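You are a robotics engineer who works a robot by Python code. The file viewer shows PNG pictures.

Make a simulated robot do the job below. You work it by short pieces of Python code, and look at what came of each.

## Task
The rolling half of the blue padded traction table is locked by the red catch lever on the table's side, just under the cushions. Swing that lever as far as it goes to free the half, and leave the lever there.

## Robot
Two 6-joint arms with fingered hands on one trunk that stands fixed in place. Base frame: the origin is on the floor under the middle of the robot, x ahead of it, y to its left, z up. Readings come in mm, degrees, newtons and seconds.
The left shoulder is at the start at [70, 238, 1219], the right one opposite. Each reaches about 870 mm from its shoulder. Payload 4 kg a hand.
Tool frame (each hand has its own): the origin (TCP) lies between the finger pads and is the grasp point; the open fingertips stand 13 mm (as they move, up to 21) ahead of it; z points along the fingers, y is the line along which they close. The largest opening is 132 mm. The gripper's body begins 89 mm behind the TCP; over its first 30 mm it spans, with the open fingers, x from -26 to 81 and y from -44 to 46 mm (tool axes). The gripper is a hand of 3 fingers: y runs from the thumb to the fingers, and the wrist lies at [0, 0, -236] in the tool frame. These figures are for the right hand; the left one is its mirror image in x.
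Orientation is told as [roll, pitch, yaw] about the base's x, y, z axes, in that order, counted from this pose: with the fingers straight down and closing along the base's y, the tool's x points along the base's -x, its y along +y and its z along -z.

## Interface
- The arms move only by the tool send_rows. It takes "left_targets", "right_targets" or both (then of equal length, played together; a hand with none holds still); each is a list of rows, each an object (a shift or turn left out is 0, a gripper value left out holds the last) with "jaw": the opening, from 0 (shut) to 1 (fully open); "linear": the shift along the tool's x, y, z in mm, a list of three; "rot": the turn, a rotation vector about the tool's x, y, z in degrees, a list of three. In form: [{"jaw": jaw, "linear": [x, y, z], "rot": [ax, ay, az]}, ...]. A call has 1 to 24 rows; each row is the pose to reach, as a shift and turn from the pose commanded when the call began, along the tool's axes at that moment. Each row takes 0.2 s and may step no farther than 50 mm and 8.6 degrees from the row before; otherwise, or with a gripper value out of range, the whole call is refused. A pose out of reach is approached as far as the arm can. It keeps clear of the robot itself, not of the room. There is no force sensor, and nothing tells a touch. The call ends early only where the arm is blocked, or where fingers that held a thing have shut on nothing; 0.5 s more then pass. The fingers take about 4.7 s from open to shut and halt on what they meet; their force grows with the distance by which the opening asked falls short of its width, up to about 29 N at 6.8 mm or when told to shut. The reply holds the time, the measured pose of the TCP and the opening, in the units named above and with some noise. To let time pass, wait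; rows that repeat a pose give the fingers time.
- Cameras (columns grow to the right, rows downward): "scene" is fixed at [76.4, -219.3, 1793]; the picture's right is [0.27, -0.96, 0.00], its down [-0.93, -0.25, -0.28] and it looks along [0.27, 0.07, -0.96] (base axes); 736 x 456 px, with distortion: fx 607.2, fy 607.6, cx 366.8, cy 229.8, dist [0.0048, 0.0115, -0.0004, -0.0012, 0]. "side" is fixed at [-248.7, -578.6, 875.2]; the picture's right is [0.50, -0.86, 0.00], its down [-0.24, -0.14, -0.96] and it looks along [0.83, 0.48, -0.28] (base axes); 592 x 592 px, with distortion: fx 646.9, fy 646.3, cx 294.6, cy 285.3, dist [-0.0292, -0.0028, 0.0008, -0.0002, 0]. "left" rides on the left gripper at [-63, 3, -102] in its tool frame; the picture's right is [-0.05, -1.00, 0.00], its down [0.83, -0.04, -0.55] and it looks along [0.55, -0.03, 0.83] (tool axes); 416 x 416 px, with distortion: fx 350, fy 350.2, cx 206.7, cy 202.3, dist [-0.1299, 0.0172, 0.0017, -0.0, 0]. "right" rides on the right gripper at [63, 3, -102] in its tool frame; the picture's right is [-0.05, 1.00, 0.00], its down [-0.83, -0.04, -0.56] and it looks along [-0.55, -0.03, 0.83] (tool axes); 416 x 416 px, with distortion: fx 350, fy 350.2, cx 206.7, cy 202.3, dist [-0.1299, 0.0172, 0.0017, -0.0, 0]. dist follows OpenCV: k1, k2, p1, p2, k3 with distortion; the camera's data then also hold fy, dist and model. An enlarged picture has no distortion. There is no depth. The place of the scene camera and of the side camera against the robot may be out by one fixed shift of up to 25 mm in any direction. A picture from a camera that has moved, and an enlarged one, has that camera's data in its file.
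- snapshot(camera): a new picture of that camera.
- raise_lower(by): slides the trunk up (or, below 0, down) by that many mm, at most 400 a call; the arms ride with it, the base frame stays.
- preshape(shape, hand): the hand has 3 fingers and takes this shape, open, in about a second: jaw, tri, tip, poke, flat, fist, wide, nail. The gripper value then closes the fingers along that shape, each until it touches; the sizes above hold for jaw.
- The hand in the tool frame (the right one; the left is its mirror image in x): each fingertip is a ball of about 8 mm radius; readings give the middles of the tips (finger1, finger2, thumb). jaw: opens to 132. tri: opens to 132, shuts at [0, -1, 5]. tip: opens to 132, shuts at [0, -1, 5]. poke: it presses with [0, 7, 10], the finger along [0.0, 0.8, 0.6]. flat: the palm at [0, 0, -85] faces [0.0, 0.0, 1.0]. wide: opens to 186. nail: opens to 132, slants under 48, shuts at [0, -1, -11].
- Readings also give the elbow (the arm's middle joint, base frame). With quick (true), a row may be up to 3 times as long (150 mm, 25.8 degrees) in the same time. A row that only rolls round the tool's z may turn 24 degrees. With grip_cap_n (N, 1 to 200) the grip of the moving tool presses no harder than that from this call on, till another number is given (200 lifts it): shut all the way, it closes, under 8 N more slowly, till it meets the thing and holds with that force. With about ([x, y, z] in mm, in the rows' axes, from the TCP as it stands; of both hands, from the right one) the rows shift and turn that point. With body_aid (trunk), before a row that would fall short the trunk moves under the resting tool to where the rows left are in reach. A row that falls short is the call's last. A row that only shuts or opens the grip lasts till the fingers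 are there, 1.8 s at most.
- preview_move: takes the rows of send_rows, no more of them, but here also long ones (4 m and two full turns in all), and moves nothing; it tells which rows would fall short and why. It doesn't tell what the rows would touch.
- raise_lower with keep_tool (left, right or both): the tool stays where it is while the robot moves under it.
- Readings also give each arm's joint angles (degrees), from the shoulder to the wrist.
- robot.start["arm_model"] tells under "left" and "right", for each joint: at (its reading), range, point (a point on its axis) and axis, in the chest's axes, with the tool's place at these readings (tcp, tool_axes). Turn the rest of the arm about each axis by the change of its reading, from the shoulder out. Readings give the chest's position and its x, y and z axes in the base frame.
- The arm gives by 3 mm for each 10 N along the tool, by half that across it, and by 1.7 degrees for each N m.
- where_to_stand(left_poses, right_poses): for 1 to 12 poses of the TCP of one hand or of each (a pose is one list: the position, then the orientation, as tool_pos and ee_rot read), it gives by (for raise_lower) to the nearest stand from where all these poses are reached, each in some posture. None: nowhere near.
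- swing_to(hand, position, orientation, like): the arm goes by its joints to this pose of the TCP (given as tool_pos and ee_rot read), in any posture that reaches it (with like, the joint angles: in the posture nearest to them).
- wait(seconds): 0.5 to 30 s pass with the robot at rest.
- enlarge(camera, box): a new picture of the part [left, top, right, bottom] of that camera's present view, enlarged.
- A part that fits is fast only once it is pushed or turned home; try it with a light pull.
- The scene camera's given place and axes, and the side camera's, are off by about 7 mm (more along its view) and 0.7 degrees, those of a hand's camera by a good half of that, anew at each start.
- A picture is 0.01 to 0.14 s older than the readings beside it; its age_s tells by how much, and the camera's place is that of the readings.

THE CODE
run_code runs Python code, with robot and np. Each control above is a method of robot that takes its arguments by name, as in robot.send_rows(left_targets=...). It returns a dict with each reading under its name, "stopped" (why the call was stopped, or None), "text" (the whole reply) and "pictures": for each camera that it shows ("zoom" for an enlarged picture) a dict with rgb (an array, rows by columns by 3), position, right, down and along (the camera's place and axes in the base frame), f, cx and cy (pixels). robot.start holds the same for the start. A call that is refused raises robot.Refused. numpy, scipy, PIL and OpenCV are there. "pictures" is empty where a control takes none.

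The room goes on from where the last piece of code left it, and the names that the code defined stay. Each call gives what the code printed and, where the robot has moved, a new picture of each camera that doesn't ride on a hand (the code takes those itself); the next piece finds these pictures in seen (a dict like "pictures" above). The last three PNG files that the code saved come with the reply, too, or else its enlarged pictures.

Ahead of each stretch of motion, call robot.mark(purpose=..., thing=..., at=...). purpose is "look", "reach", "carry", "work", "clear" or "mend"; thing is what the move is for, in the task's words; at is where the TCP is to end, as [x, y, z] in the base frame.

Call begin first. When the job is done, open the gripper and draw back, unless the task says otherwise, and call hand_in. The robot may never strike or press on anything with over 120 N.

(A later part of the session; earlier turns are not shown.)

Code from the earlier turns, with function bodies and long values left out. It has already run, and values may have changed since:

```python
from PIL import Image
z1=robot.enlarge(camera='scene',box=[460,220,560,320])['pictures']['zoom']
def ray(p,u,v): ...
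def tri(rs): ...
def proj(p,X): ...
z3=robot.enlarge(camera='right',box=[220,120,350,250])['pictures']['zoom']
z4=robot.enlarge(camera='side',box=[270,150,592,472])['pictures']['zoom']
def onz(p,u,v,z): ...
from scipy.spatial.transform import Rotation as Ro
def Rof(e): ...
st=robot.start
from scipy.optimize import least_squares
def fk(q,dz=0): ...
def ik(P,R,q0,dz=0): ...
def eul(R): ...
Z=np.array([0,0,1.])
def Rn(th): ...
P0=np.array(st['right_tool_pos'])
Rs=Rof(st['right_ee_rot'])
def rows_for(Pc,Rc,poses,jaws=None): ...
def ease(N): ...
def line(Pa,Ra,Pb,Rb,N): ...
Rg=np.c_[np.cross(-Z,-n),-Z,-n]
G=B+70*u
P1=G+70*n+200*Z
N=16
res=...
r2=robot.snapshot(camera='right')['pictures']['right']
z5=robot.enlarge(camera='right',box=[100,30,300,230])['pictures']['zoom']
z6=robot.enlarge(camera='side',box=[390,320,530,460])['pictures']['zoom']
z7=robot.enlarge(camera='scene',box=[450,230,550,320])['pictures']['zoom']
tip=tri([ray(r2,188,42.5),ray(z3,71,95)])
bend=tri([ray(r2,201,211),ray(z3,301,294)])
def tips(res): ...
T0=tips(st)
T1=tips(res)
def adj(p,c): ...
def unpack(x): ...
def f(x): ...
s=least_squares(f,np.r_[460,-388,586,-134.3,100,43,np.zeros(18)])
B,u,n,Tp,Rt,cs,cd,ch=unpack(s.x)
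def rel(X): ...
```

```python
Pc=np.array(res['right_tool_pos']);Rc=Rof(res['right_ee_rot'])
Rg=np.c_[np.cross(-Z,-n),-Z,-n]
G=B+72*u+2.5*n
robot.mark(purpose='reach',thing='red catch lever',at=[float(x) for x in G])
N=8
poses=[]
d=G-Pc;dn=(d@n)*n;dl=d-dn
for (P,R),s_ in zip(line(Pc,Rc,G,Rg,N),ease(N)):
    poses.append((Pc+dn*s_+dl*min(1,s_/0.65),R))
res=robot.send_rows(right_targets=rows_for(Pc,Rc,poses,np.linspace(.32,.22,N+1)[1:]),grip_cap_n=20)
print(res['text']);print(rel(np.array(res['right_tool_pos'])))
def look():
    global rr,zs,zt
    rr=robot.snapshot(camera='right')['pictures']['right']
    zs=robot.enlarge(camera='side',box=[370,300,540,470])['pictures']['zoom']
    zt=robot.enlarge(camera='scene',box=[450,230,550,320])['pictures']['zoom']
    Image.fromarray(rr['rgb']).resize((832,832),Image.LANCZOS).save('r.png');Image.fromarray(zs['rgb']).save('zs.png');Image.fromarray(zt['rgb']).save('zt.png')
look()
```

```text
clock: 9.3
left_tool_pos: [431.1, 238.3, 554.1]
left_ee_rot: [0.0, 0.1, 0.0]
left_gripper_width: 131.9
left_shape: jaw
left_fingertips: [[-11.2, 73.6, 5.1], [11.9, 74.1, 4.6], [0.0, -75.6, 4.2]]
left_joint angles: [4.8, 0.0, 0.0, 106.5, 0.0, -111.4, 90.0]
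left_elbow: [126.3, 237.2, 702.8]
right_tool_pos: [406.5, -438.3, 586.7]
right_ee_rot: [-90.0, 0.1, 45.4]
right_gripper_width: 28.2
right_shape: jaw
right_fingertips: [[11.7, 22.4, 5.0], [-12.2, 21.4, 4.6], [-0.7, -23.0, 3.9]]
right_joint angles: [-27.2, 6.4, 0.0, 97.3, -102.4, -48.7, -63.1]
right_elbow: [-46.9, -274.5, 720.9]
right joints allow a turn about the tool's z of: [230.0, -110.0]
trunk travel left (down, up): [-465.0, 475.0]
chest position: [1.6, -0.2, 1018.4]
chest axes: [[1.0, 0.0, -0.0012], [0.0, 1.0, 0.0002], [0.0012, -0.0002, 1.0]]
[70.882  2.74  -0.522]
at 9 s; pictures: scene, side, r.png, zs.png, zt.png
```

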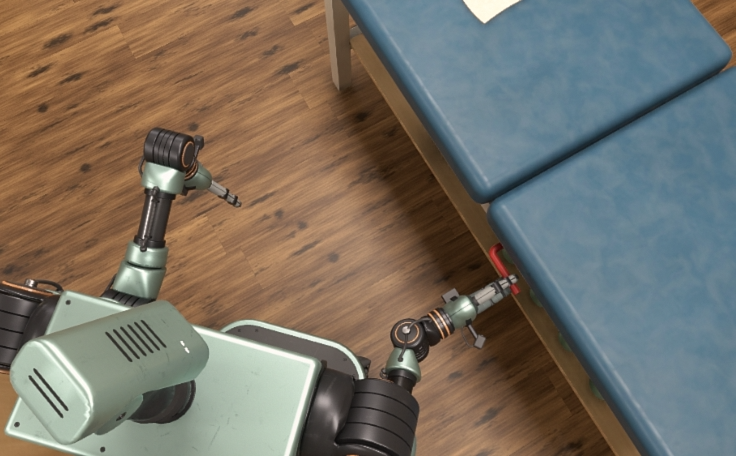

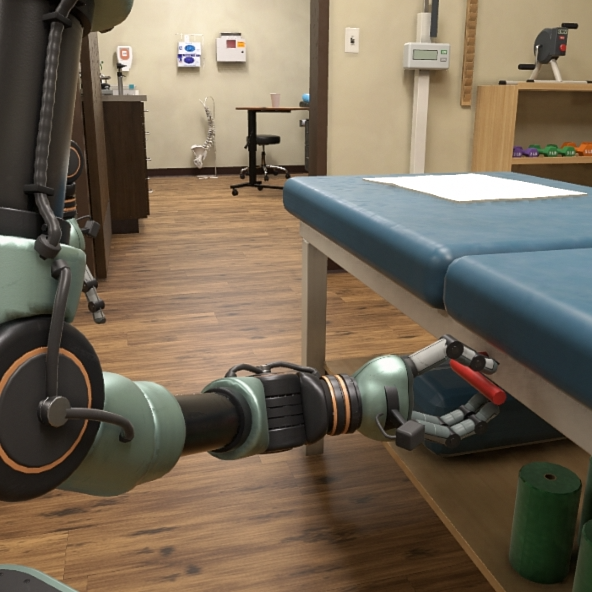

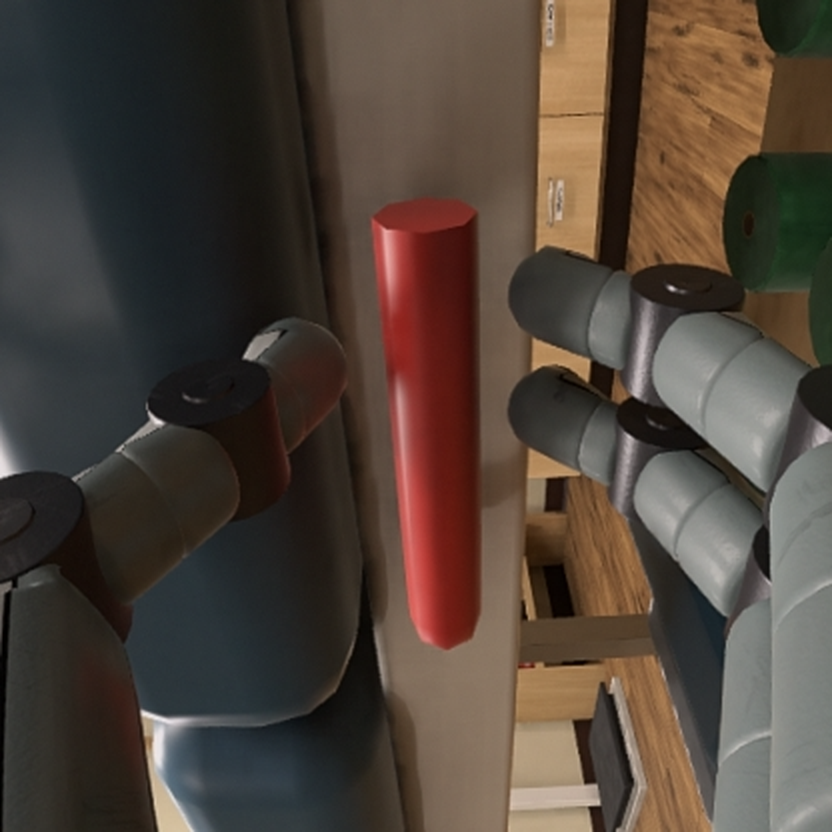

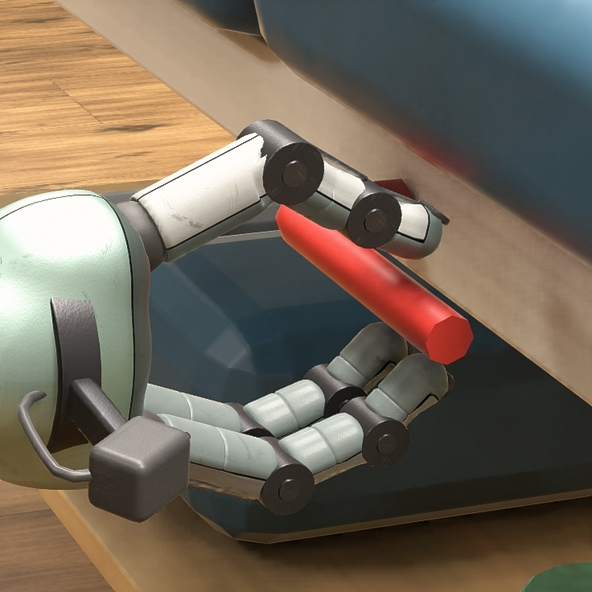

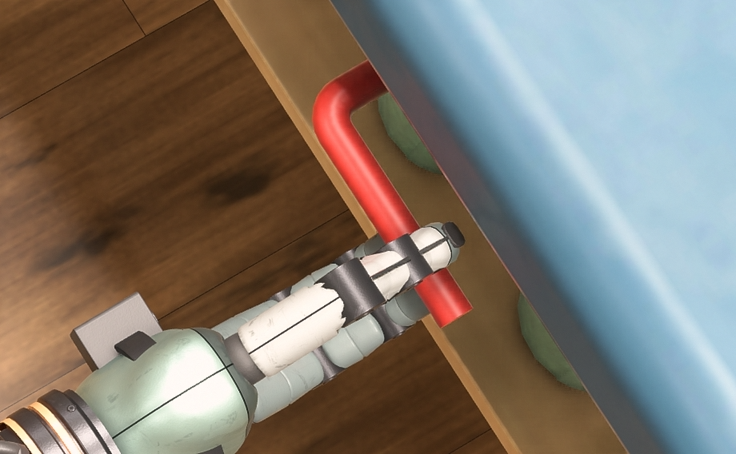

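```python
def state(res):
    P=np.array(res['right_tool_pos']);R=Rof(res['right_ee_rot']);q=rel(P)
    print('stop',res['stopped'],'t',res['clock'],'rel',q.round(1),'pos angle',round(np.degrees(np.arctan2(-q[2],q[0])),1),'r',round(np.hypot(q[0],q[2]),1),'rot',Ro.from_matrix(Rg.T@R).as_rotvec(degrees=True).round(1),'w',res['right_gripper_width'],res['right_fingertips'])
res=robot.send_rows(right_targets=[{'jaw':0}],grip_cap_n=20);state(res)
rr0=robot.snapshot(camera='right')['pictures']['right']
def arc(t): return (B+Rn(t)@(G-B),Rn(t)@Rg)
robot.mark(purpose='work',thing='red catch lever',at=[float(x) for x in arc(6)[0]])
res=robot.send_rows(right_targets=rows_for(*arc(0),[arc(t) for t in (2,4,6)]));state(res)
th=6
look()
Image.fromarray(np.hstack([rr0['rgb'],rr['rgb']])).resize((1664,832),Image.LANCZOS).save('r.png')
```

```text
stop None t 10.7 rel [70.5  1.7 -0.4] pos angle 0.3 r 70.5 rot [ 0.  -0.1 -0.1] w 12.5 [[11.6, 14.3, 4.3], [-12.6, 13.9, 4.8], [0.0, -12.1, 2.8]]
stop None t 11.8 rel [70.7  1.1 -7.3] pos angle 5.9 r 71.1 rot [-0.1  0.   6. ] w 12.2 [[12.2, 14.1, 4.5], [-12.6, 13.9, 4.8], [0.4, -13.3, 3.6]]
at 12 s; pictures: scene, side, zs.png, zt.png, r.png
```

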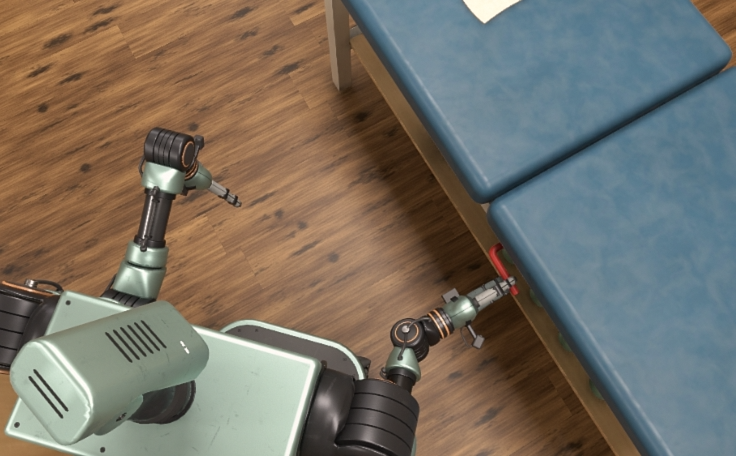

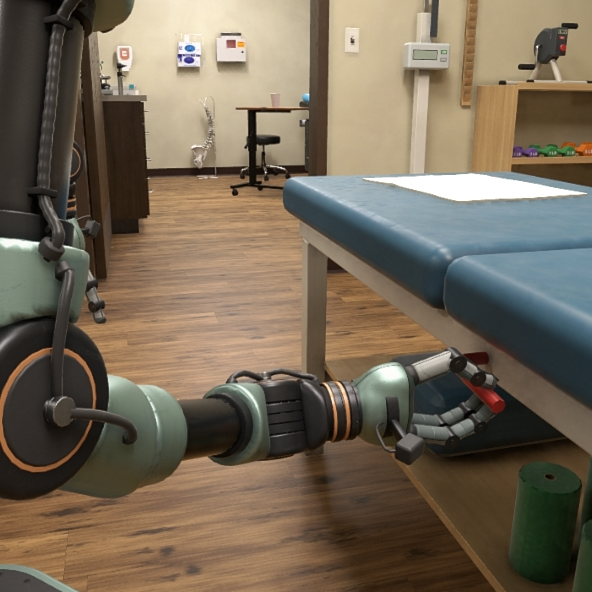

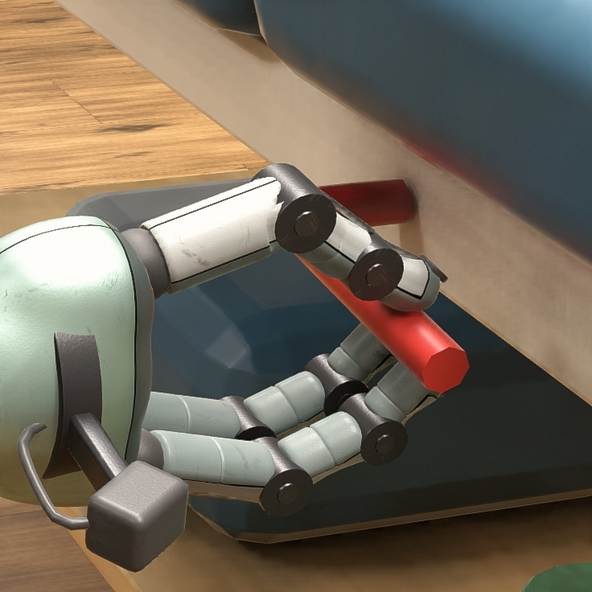

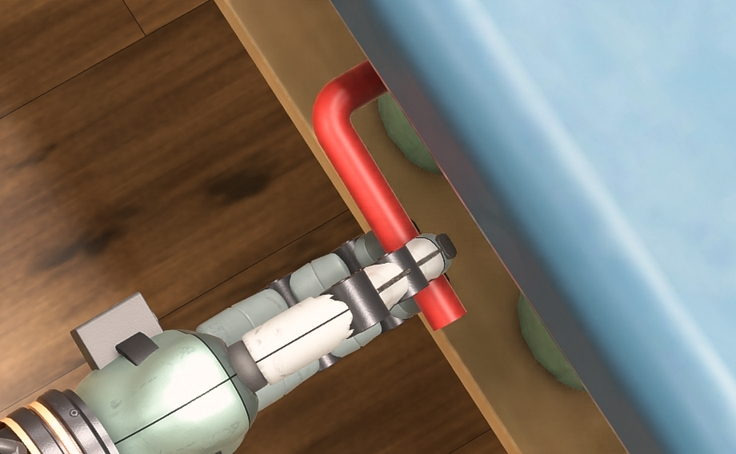

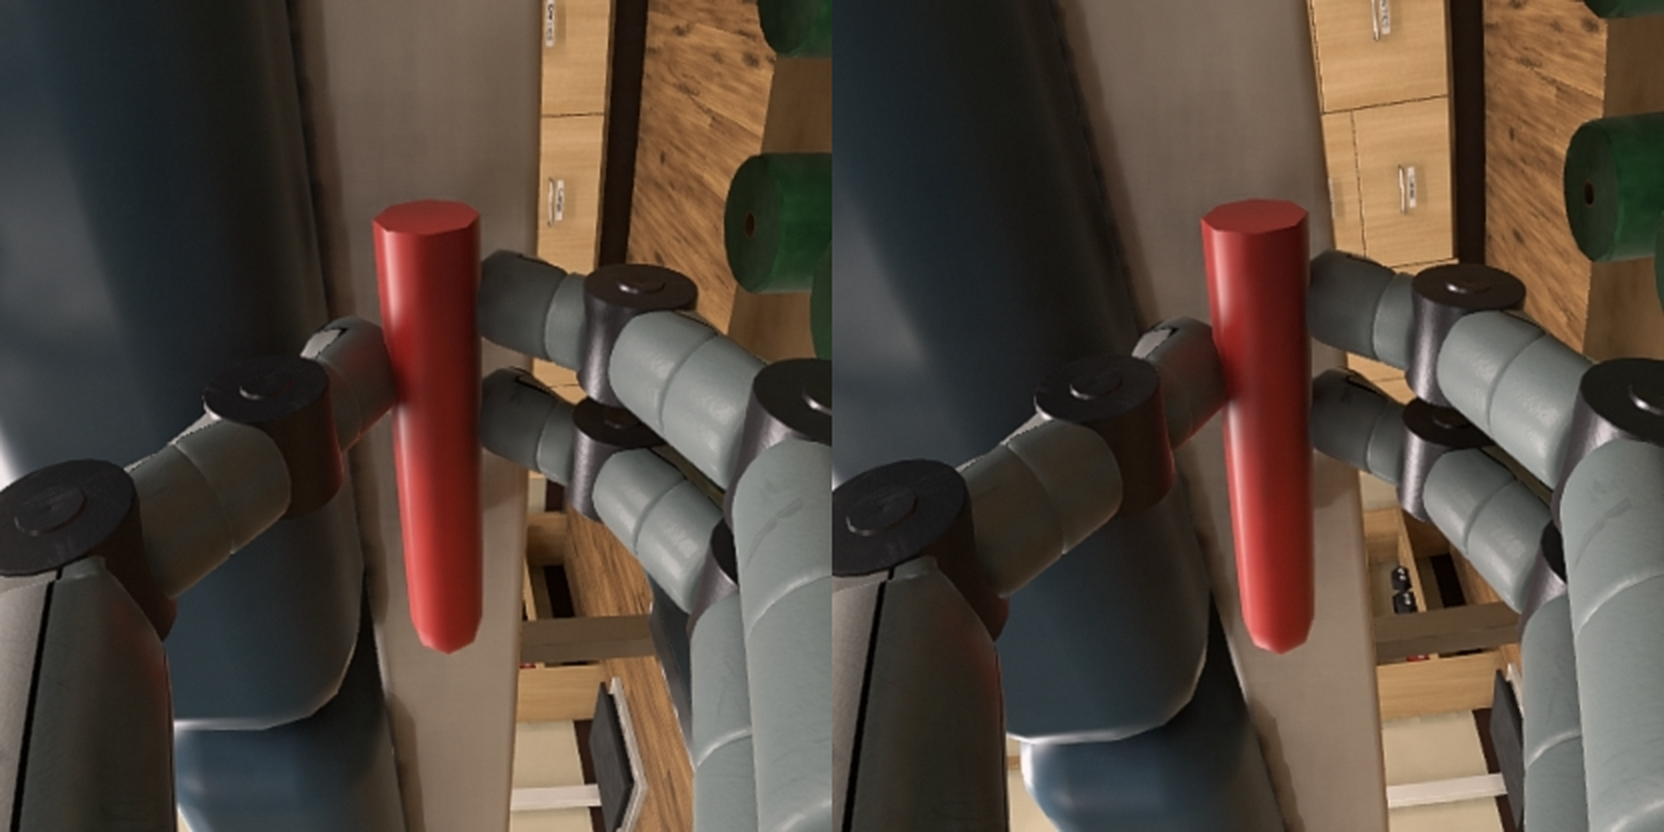

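```python
def lever_angle(res):
    T=tips(res);m=((T[0]+T[1])/2+T[2])/2;q=rel(m);return np.degrees(np.arctan2(-q[2],q[0]))
def redc(p):
    a=p['rgb'].astype(int);m=(a[...,0]>1.9*a[...,1])&(a[...,0]>1.9*a[...,2])&(a[...,0]>70)&(abs(a[...,1]-a[...,2])<15)
    return [round(float(np.median(np.nonzero(m[v-4:v+4,130:290])[1]))+130,1) if m[v-4:v+4,130:290].any() else np.nan for v in (130,290)]
c0=redc(rr);print(c0,redc(rr0),lever_angle(res))
robot.mark(purpose='work',thing='red catch lever',at=[float(x) for x in arc(90)[0]])
while th<95:
    res=robot.send_rows(right_targets=rows_for(*arc(th),[arc(th+t) for t in (5,10)]));th+=10
    rr=robot.snapshot(camera='right')['pictures']['right'];c=redc(rr)
    la=lever_angle(res);print(th,round(la,1),c,end=' ');state(res)
    if res['stopped'] or th-la>2.5 or not abs(c[0]-c0[0])<7 or res['right_gripper_width']<9: break
look()
```

```text
[208.0, 222.0] [211.0, 222.0] 6.202324219212394
16 18.1 [207.0, 223.0] stop None t 12.4 rel [ 67.6   1.9 -21.7] pos angle 17.8 r 71.0 rot [ 0.  -0.4 15.6] w 12.1 [[12.2, 14.1, 4.5], [-12.6, 13.9, 4.8], [0.4, -13.3, 3.6]]
26 27.6 [208.0, 225.0] stop None t 13.4 rel [ 64.   2. -33.] pos angle 27.3 r 72.0 rot [-0.1 -0.4 26.1] w 12.1 [[12.2, 14.1, 4.5], [-12.6, 13.9, 4.8], [0.4, -13.3, 3.6]]
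36 37.8 [208.0, 226.0] stop None t 14.3 rel [ 57.1   1.5 -43.8] pos angle 37.5 r 72.0 rot [ 0.  -0.1 35.9] w 11.8 [[12.2, 14.1, 4.5], [-12.6, 13.9, 4.8], [0.4, -13.3, 3.6]]
46 46.2 [209.0, 226.0] stop None t 15.2 rel [ 50.3   1.8 -51.9] pos angle 45.9 r 72.3 rot [-0.2 -0.1 46. ] w 11.8 [[12.2, 14.1, 4.5], [-12.6, 13.9, 4.8], [0.4, -13.3, 3.6]]
56 57.4 [211.0, 226.0] stop None t 16.0 rel [ 39.8   1.4 -61.5] pos angle 57.1 r 73.3 rot [ 0.1 -0.5 55.9] w 11.8 [[12.2, 14.1, 4.5], [-12.6, 13.9, 4.8], [0.4, -13.3, 3.6]]
66 67.5 [211.0, 224.0] stop None t 16.8 rel [ 28.5   1.7 -67.7] pos angle 67.2 r 73.5 rot [-0.1 -0.1 66.2] w 11.8 [[12.2, 14.1, 4.5], [-12.6, 13.9, 4.8], [0.4, -13.3, 3.6]]
76 71.2 [195.0, 231.5] stop None t 17.6 rel [ 21.8   2.  -71.2] pos angle 73.0 r 74.5 rot [ 0.6  0.1 75.8] w 11.0 [[12.7, 10.7, 4.7], [-11.6, 12.8, 5.5], [0.3, -16.4, 3.6]]
at 18 s; pictures: scene, side, r.png, zs.png, zt.png
```

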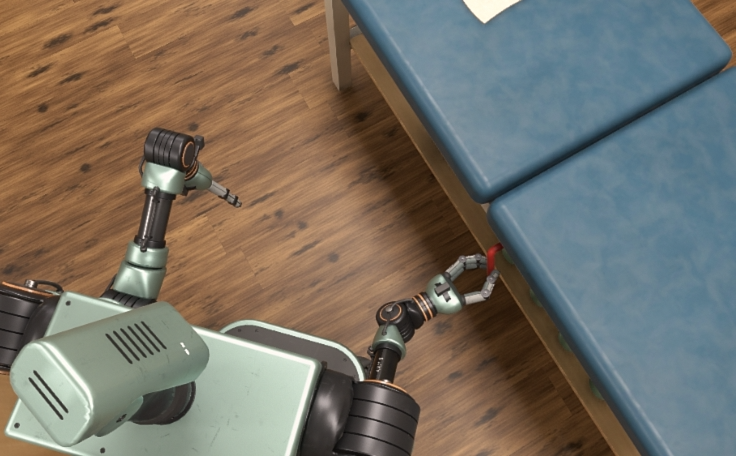

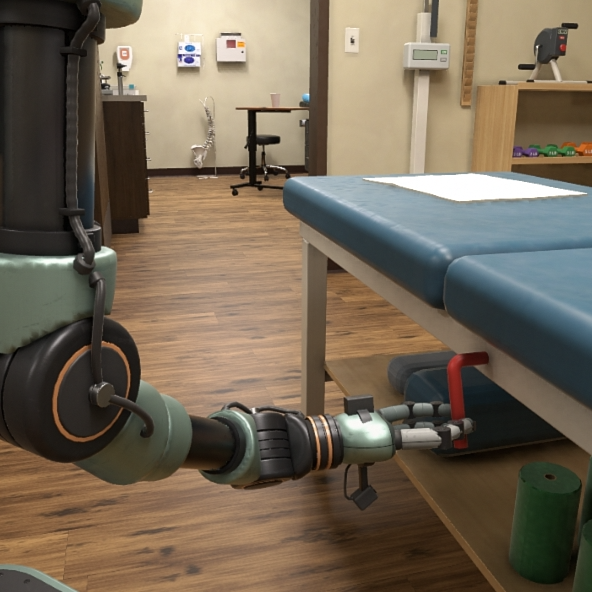

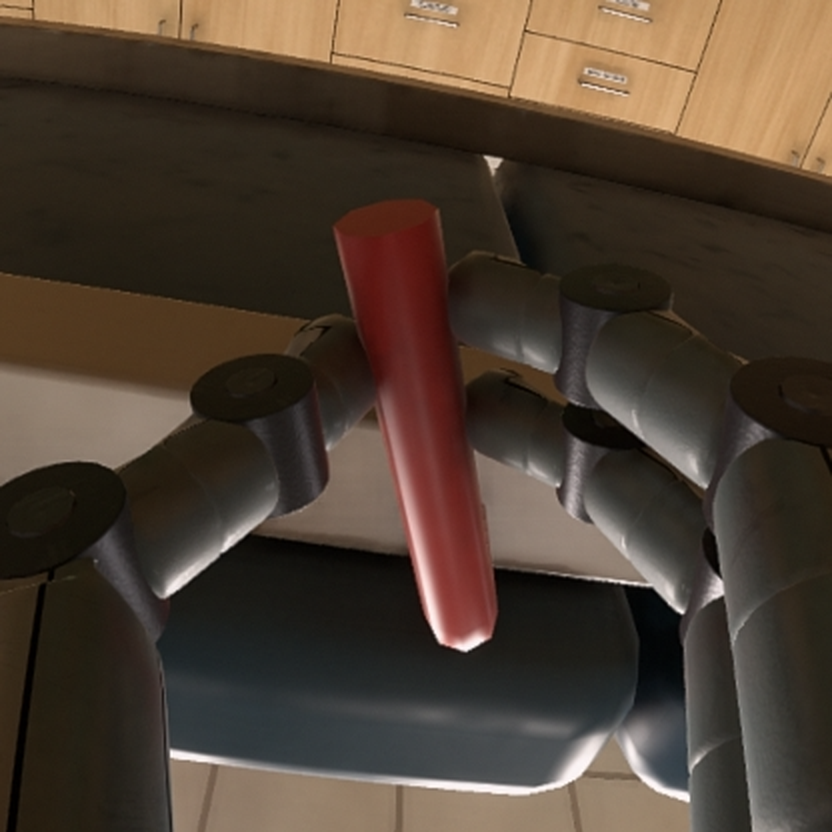

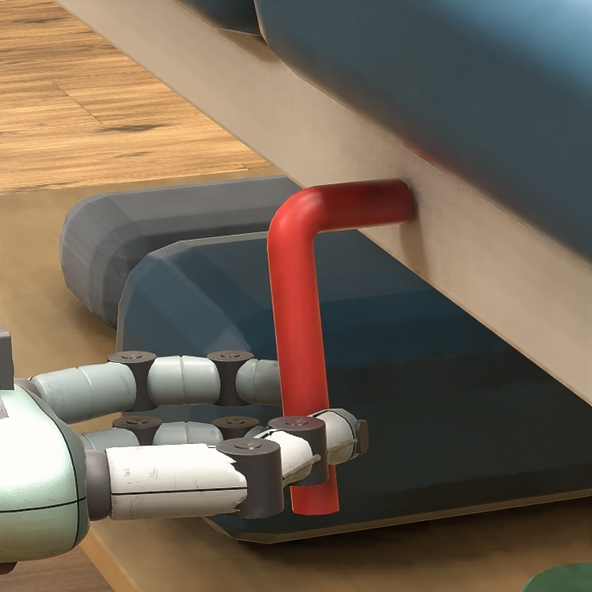

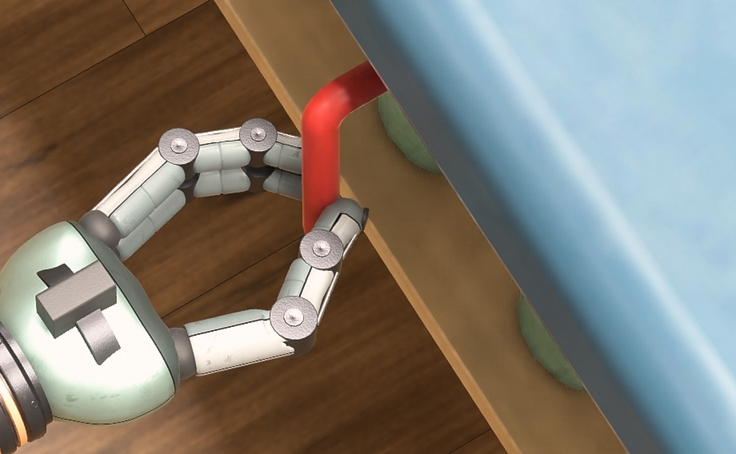

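```python
zs_a=zs;zt_a=zt
def edges(p,vs):
    a=p['rgb'].astype(int);m=(a[...,0]>1.7*a[...,1])&(a[...,0]>1.7*a[...,2])&(a[...,0]>70)
    return [(v,int(np.nonzero(m[v])[0].min()),int(np.nonzero(m[v])[0].max())) if m[v].any() else None for v in vs]
res=robot.send_rows(right_targets=rows_for(*arc(th),[arc(th+1.5),arc(th+3)]));th+=3
print(th,lever_angle(res));state(res)
look()
print(edges(zs_a,(300,400,505)),edges(zs,(300,400,505)))
print(edges(zt_a,(150,190,225)),edges(zt,(150,190,225)))
for t in (66,68,70,72,74): print(t,proj(adj(zs,cd),B+Rn(t)@(98*u)))
```

```text
79 72.62136547122614
stop None t 18.5 rel [ 17.6   2.4 -70.5] pos angle 76.0 r 72.7 rot [ 0.5  0.  78.7] w 11.3 [[12.0, 8.2, 3.0], [-12.5, 10.5, 4.1], [-0.7, -17.7, 5.4]]
[(300, 273, 318), (400, 282, 328), (505, 291, 338)] [(300, 273, 318), (400, 282, 328), (505, 291, 338)]
[(150, 302, 339), (190, 303, 339), (225, 301, 313)] [(150, 302, 339), (190, 303, 339), (225, 301, 313)]
66 [328.271 508.285]
68 [323.221 507.117]
70 [318.175 505.599]
72 [313.139 503.737]
74 [308.119 501.54 ]
at 18 s; pictures: scene, side, r.png, zs.png, zt.png
```

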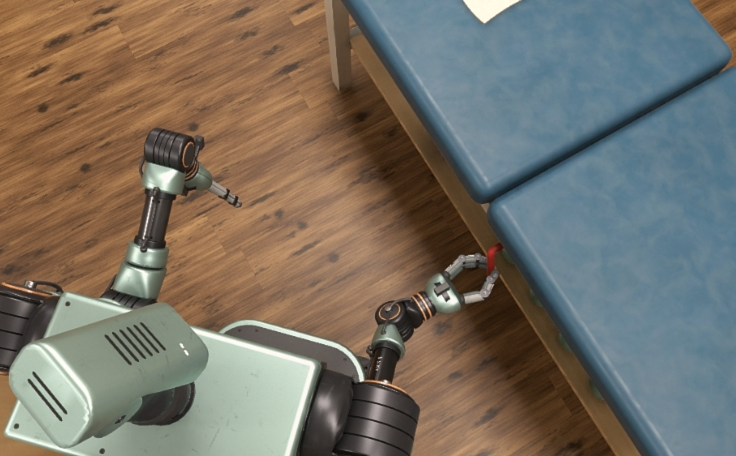

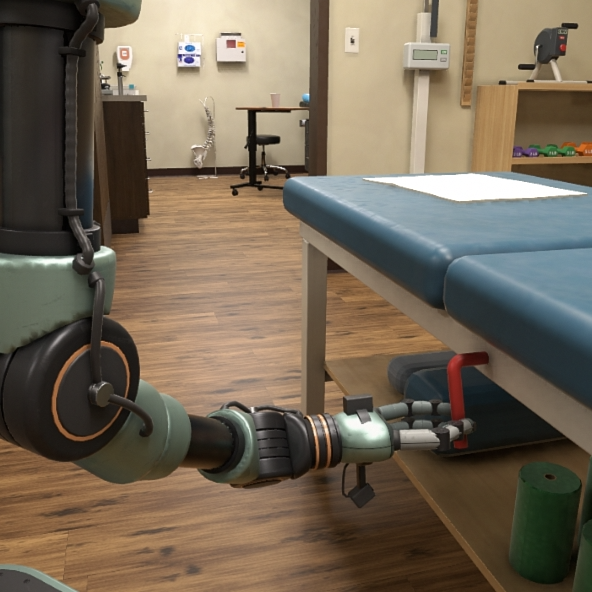

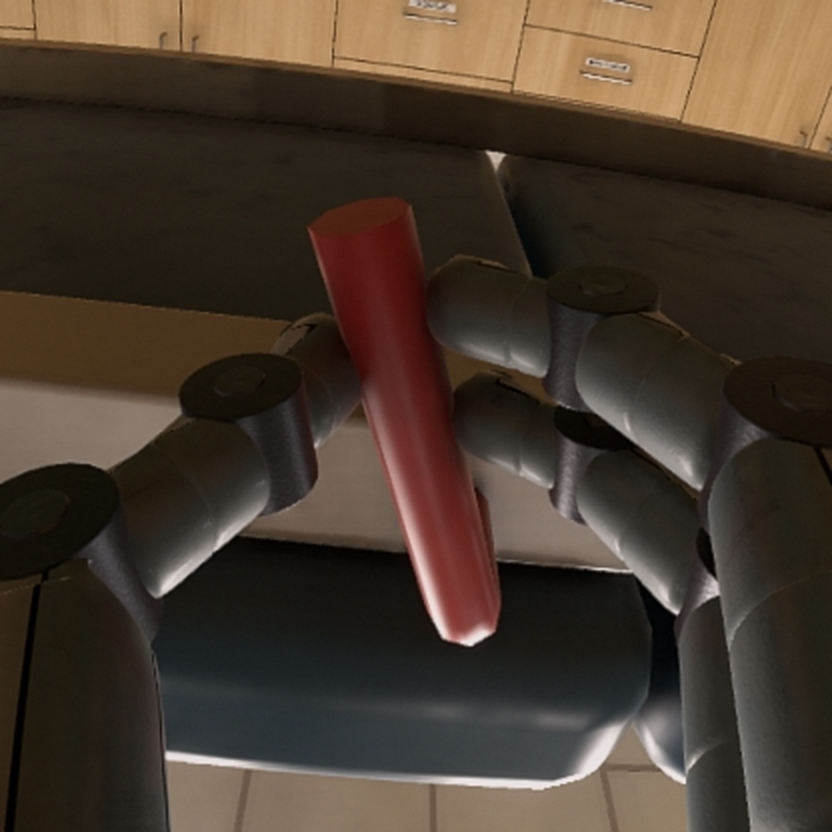

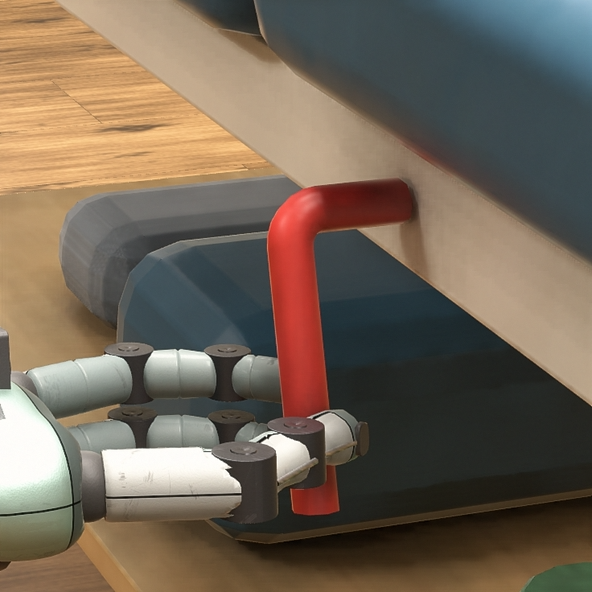

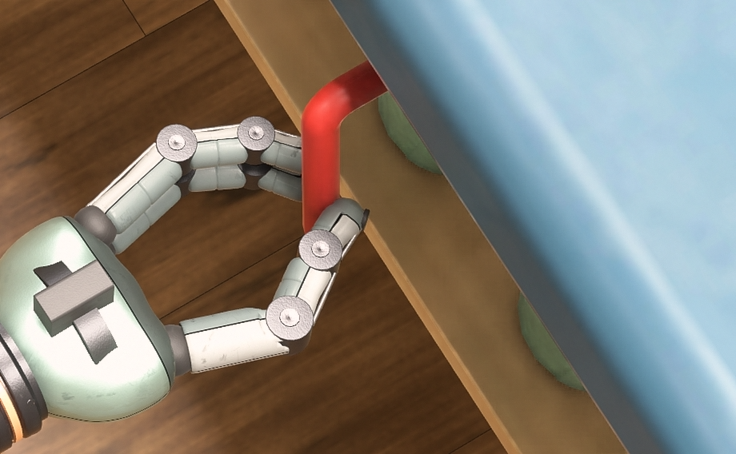

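```python
Pa,Ra=arc(th)
Pb=Pa+100*n
robot.mark(purpose='clear',thing='red catch lever',at=[float(x) for x in Pb])
N=9
rows=[{'jaw':0.38}]+rows_for(Pa,Ra,line(Pa,Ra,Pb,Ra,N),np.linspace(.38,.76,N+1)[1:])
pv=robot.preview_move(right_targets=rows)['text'];print(pv)
if 'every row is in reach' in pv:
    res=robot.send_rows(right_targets=rows);state(res)
    look()
    print(edges(zs_a,(300,400,505)),edges(zs,(300,400,505)))
```

```text
right hand would fall short: row 9, 10 (row 9: the arm would meet the robot's body; short by 5.0 mm and 0.0 degrees; the last pose is in reach with the trunk moved by 50.0 mm; with body_aid the robot looks for a place from which the rows are in reach)
right fingertips at the last pose, as now bent (base frame): [[383.0, -325.0, 501.0], [389.0, -320.0, 524.0], [368.0, -343.0, 518.0]]
at 18 s; pictures: scene, side
```

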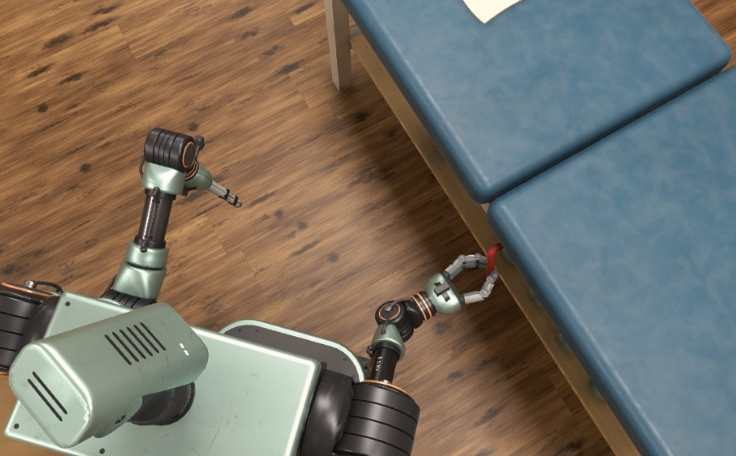

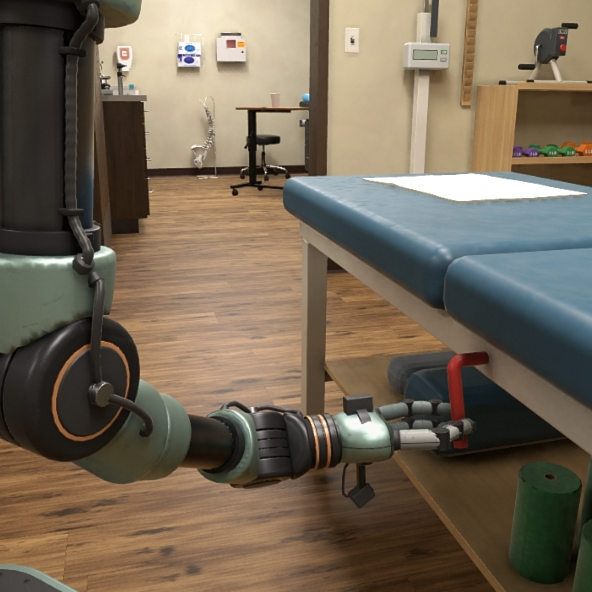

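```python
N=14
poses=[(Pa+110*s_*n+90*(max(0,s_-.25)/.75)**1.5*u,Ra) for s_ in ease(N)]
rows=[{'jaw':0.4}]+rows_for(Pa,Ra,poses,np.linspace(.4,1,N+1)[1:])
pv=robot.preview_move(right_targets=rows)['text'];print(pv)
if 'every row is in reach' in pv:
    robot.mark(purpose='clear',thing='red catch lever',at=[float(x) for x in poses[-1][0]])
    res=robot.send_rows(right_targets=rows);state(res)
    look()
    print(edges(zs_a,(300,400,505)),edges(zs,(300,400,505)))
```

```text
every row is in reach
right fingertips at the last pose, as now bent (base frame): [[313.0, -382.0, 501.0], [319.0, -377.0, 524.0], [298.0, -400.0, 518.0]]
stop None t 23.0 rel [104.4 112.4 -72.1] pos angle 34.6 r 126.9 rot [-0.4 -0.3 79. ] w 132.1 [[11.3, 74.4, 5.1], [-11.4, 73.7, 4.5], [-0.7, -74.4, 4.3]]
[(300, 273, 318), (400, 282, 328), (505, 291, 338)] [(300, 273, 318), (400, 282, 328), (505, 291, 338)]
at 23 s; pictures: scene, side, r.png, zs.png, zt.png
```

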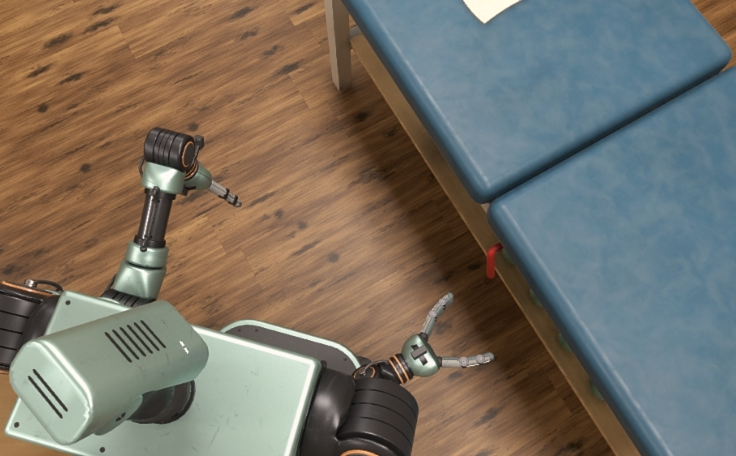

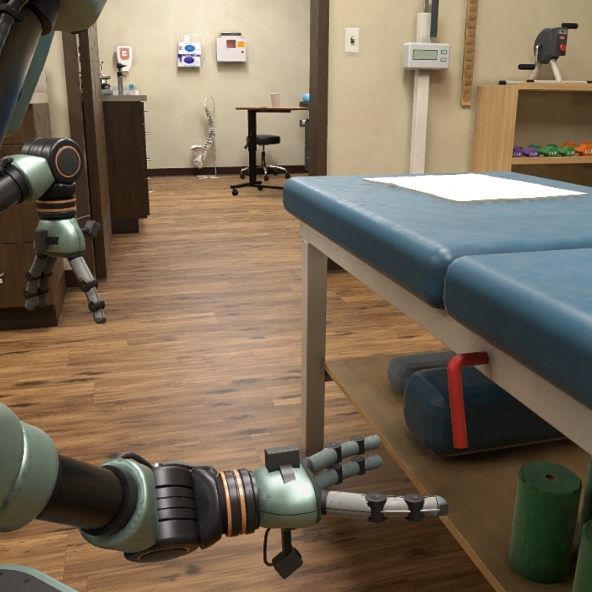

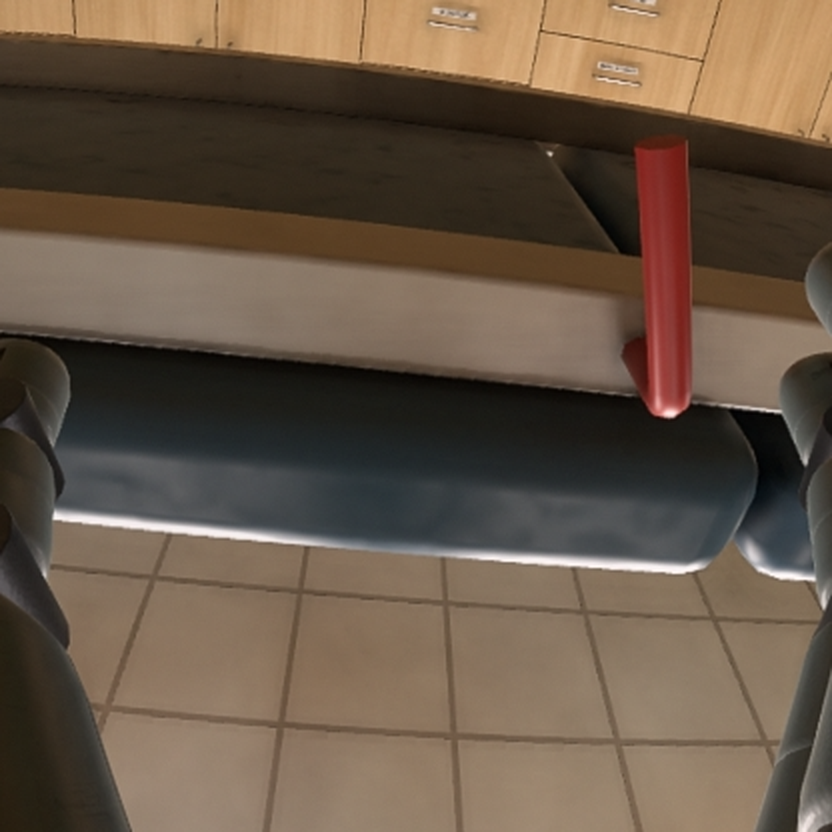

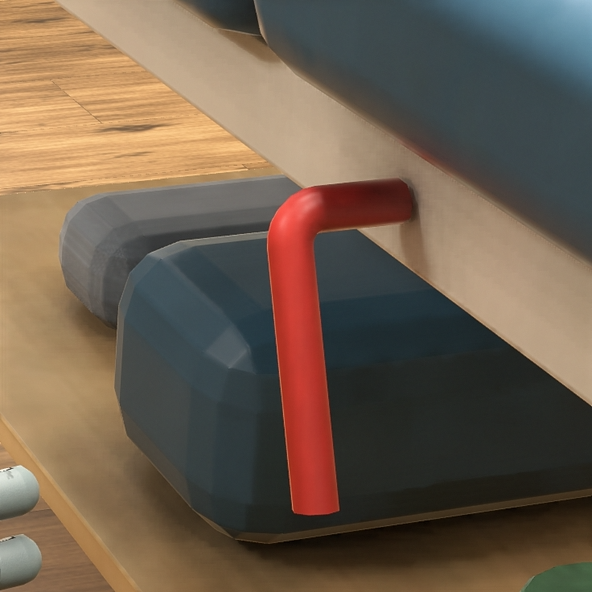

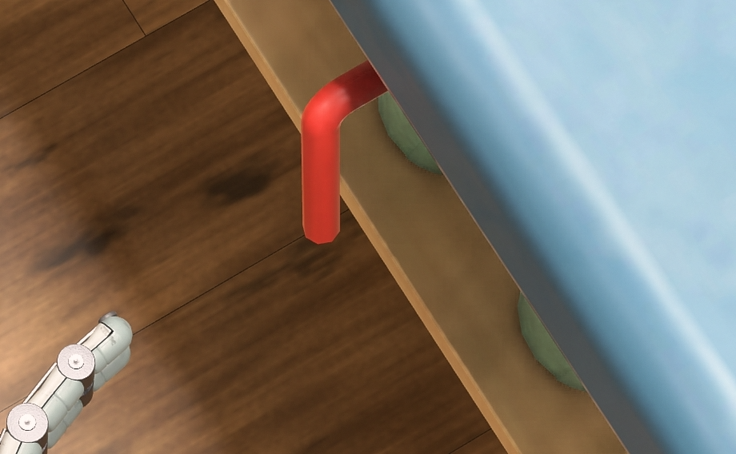

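Request:
hand_in()

```text
Handed in.
```

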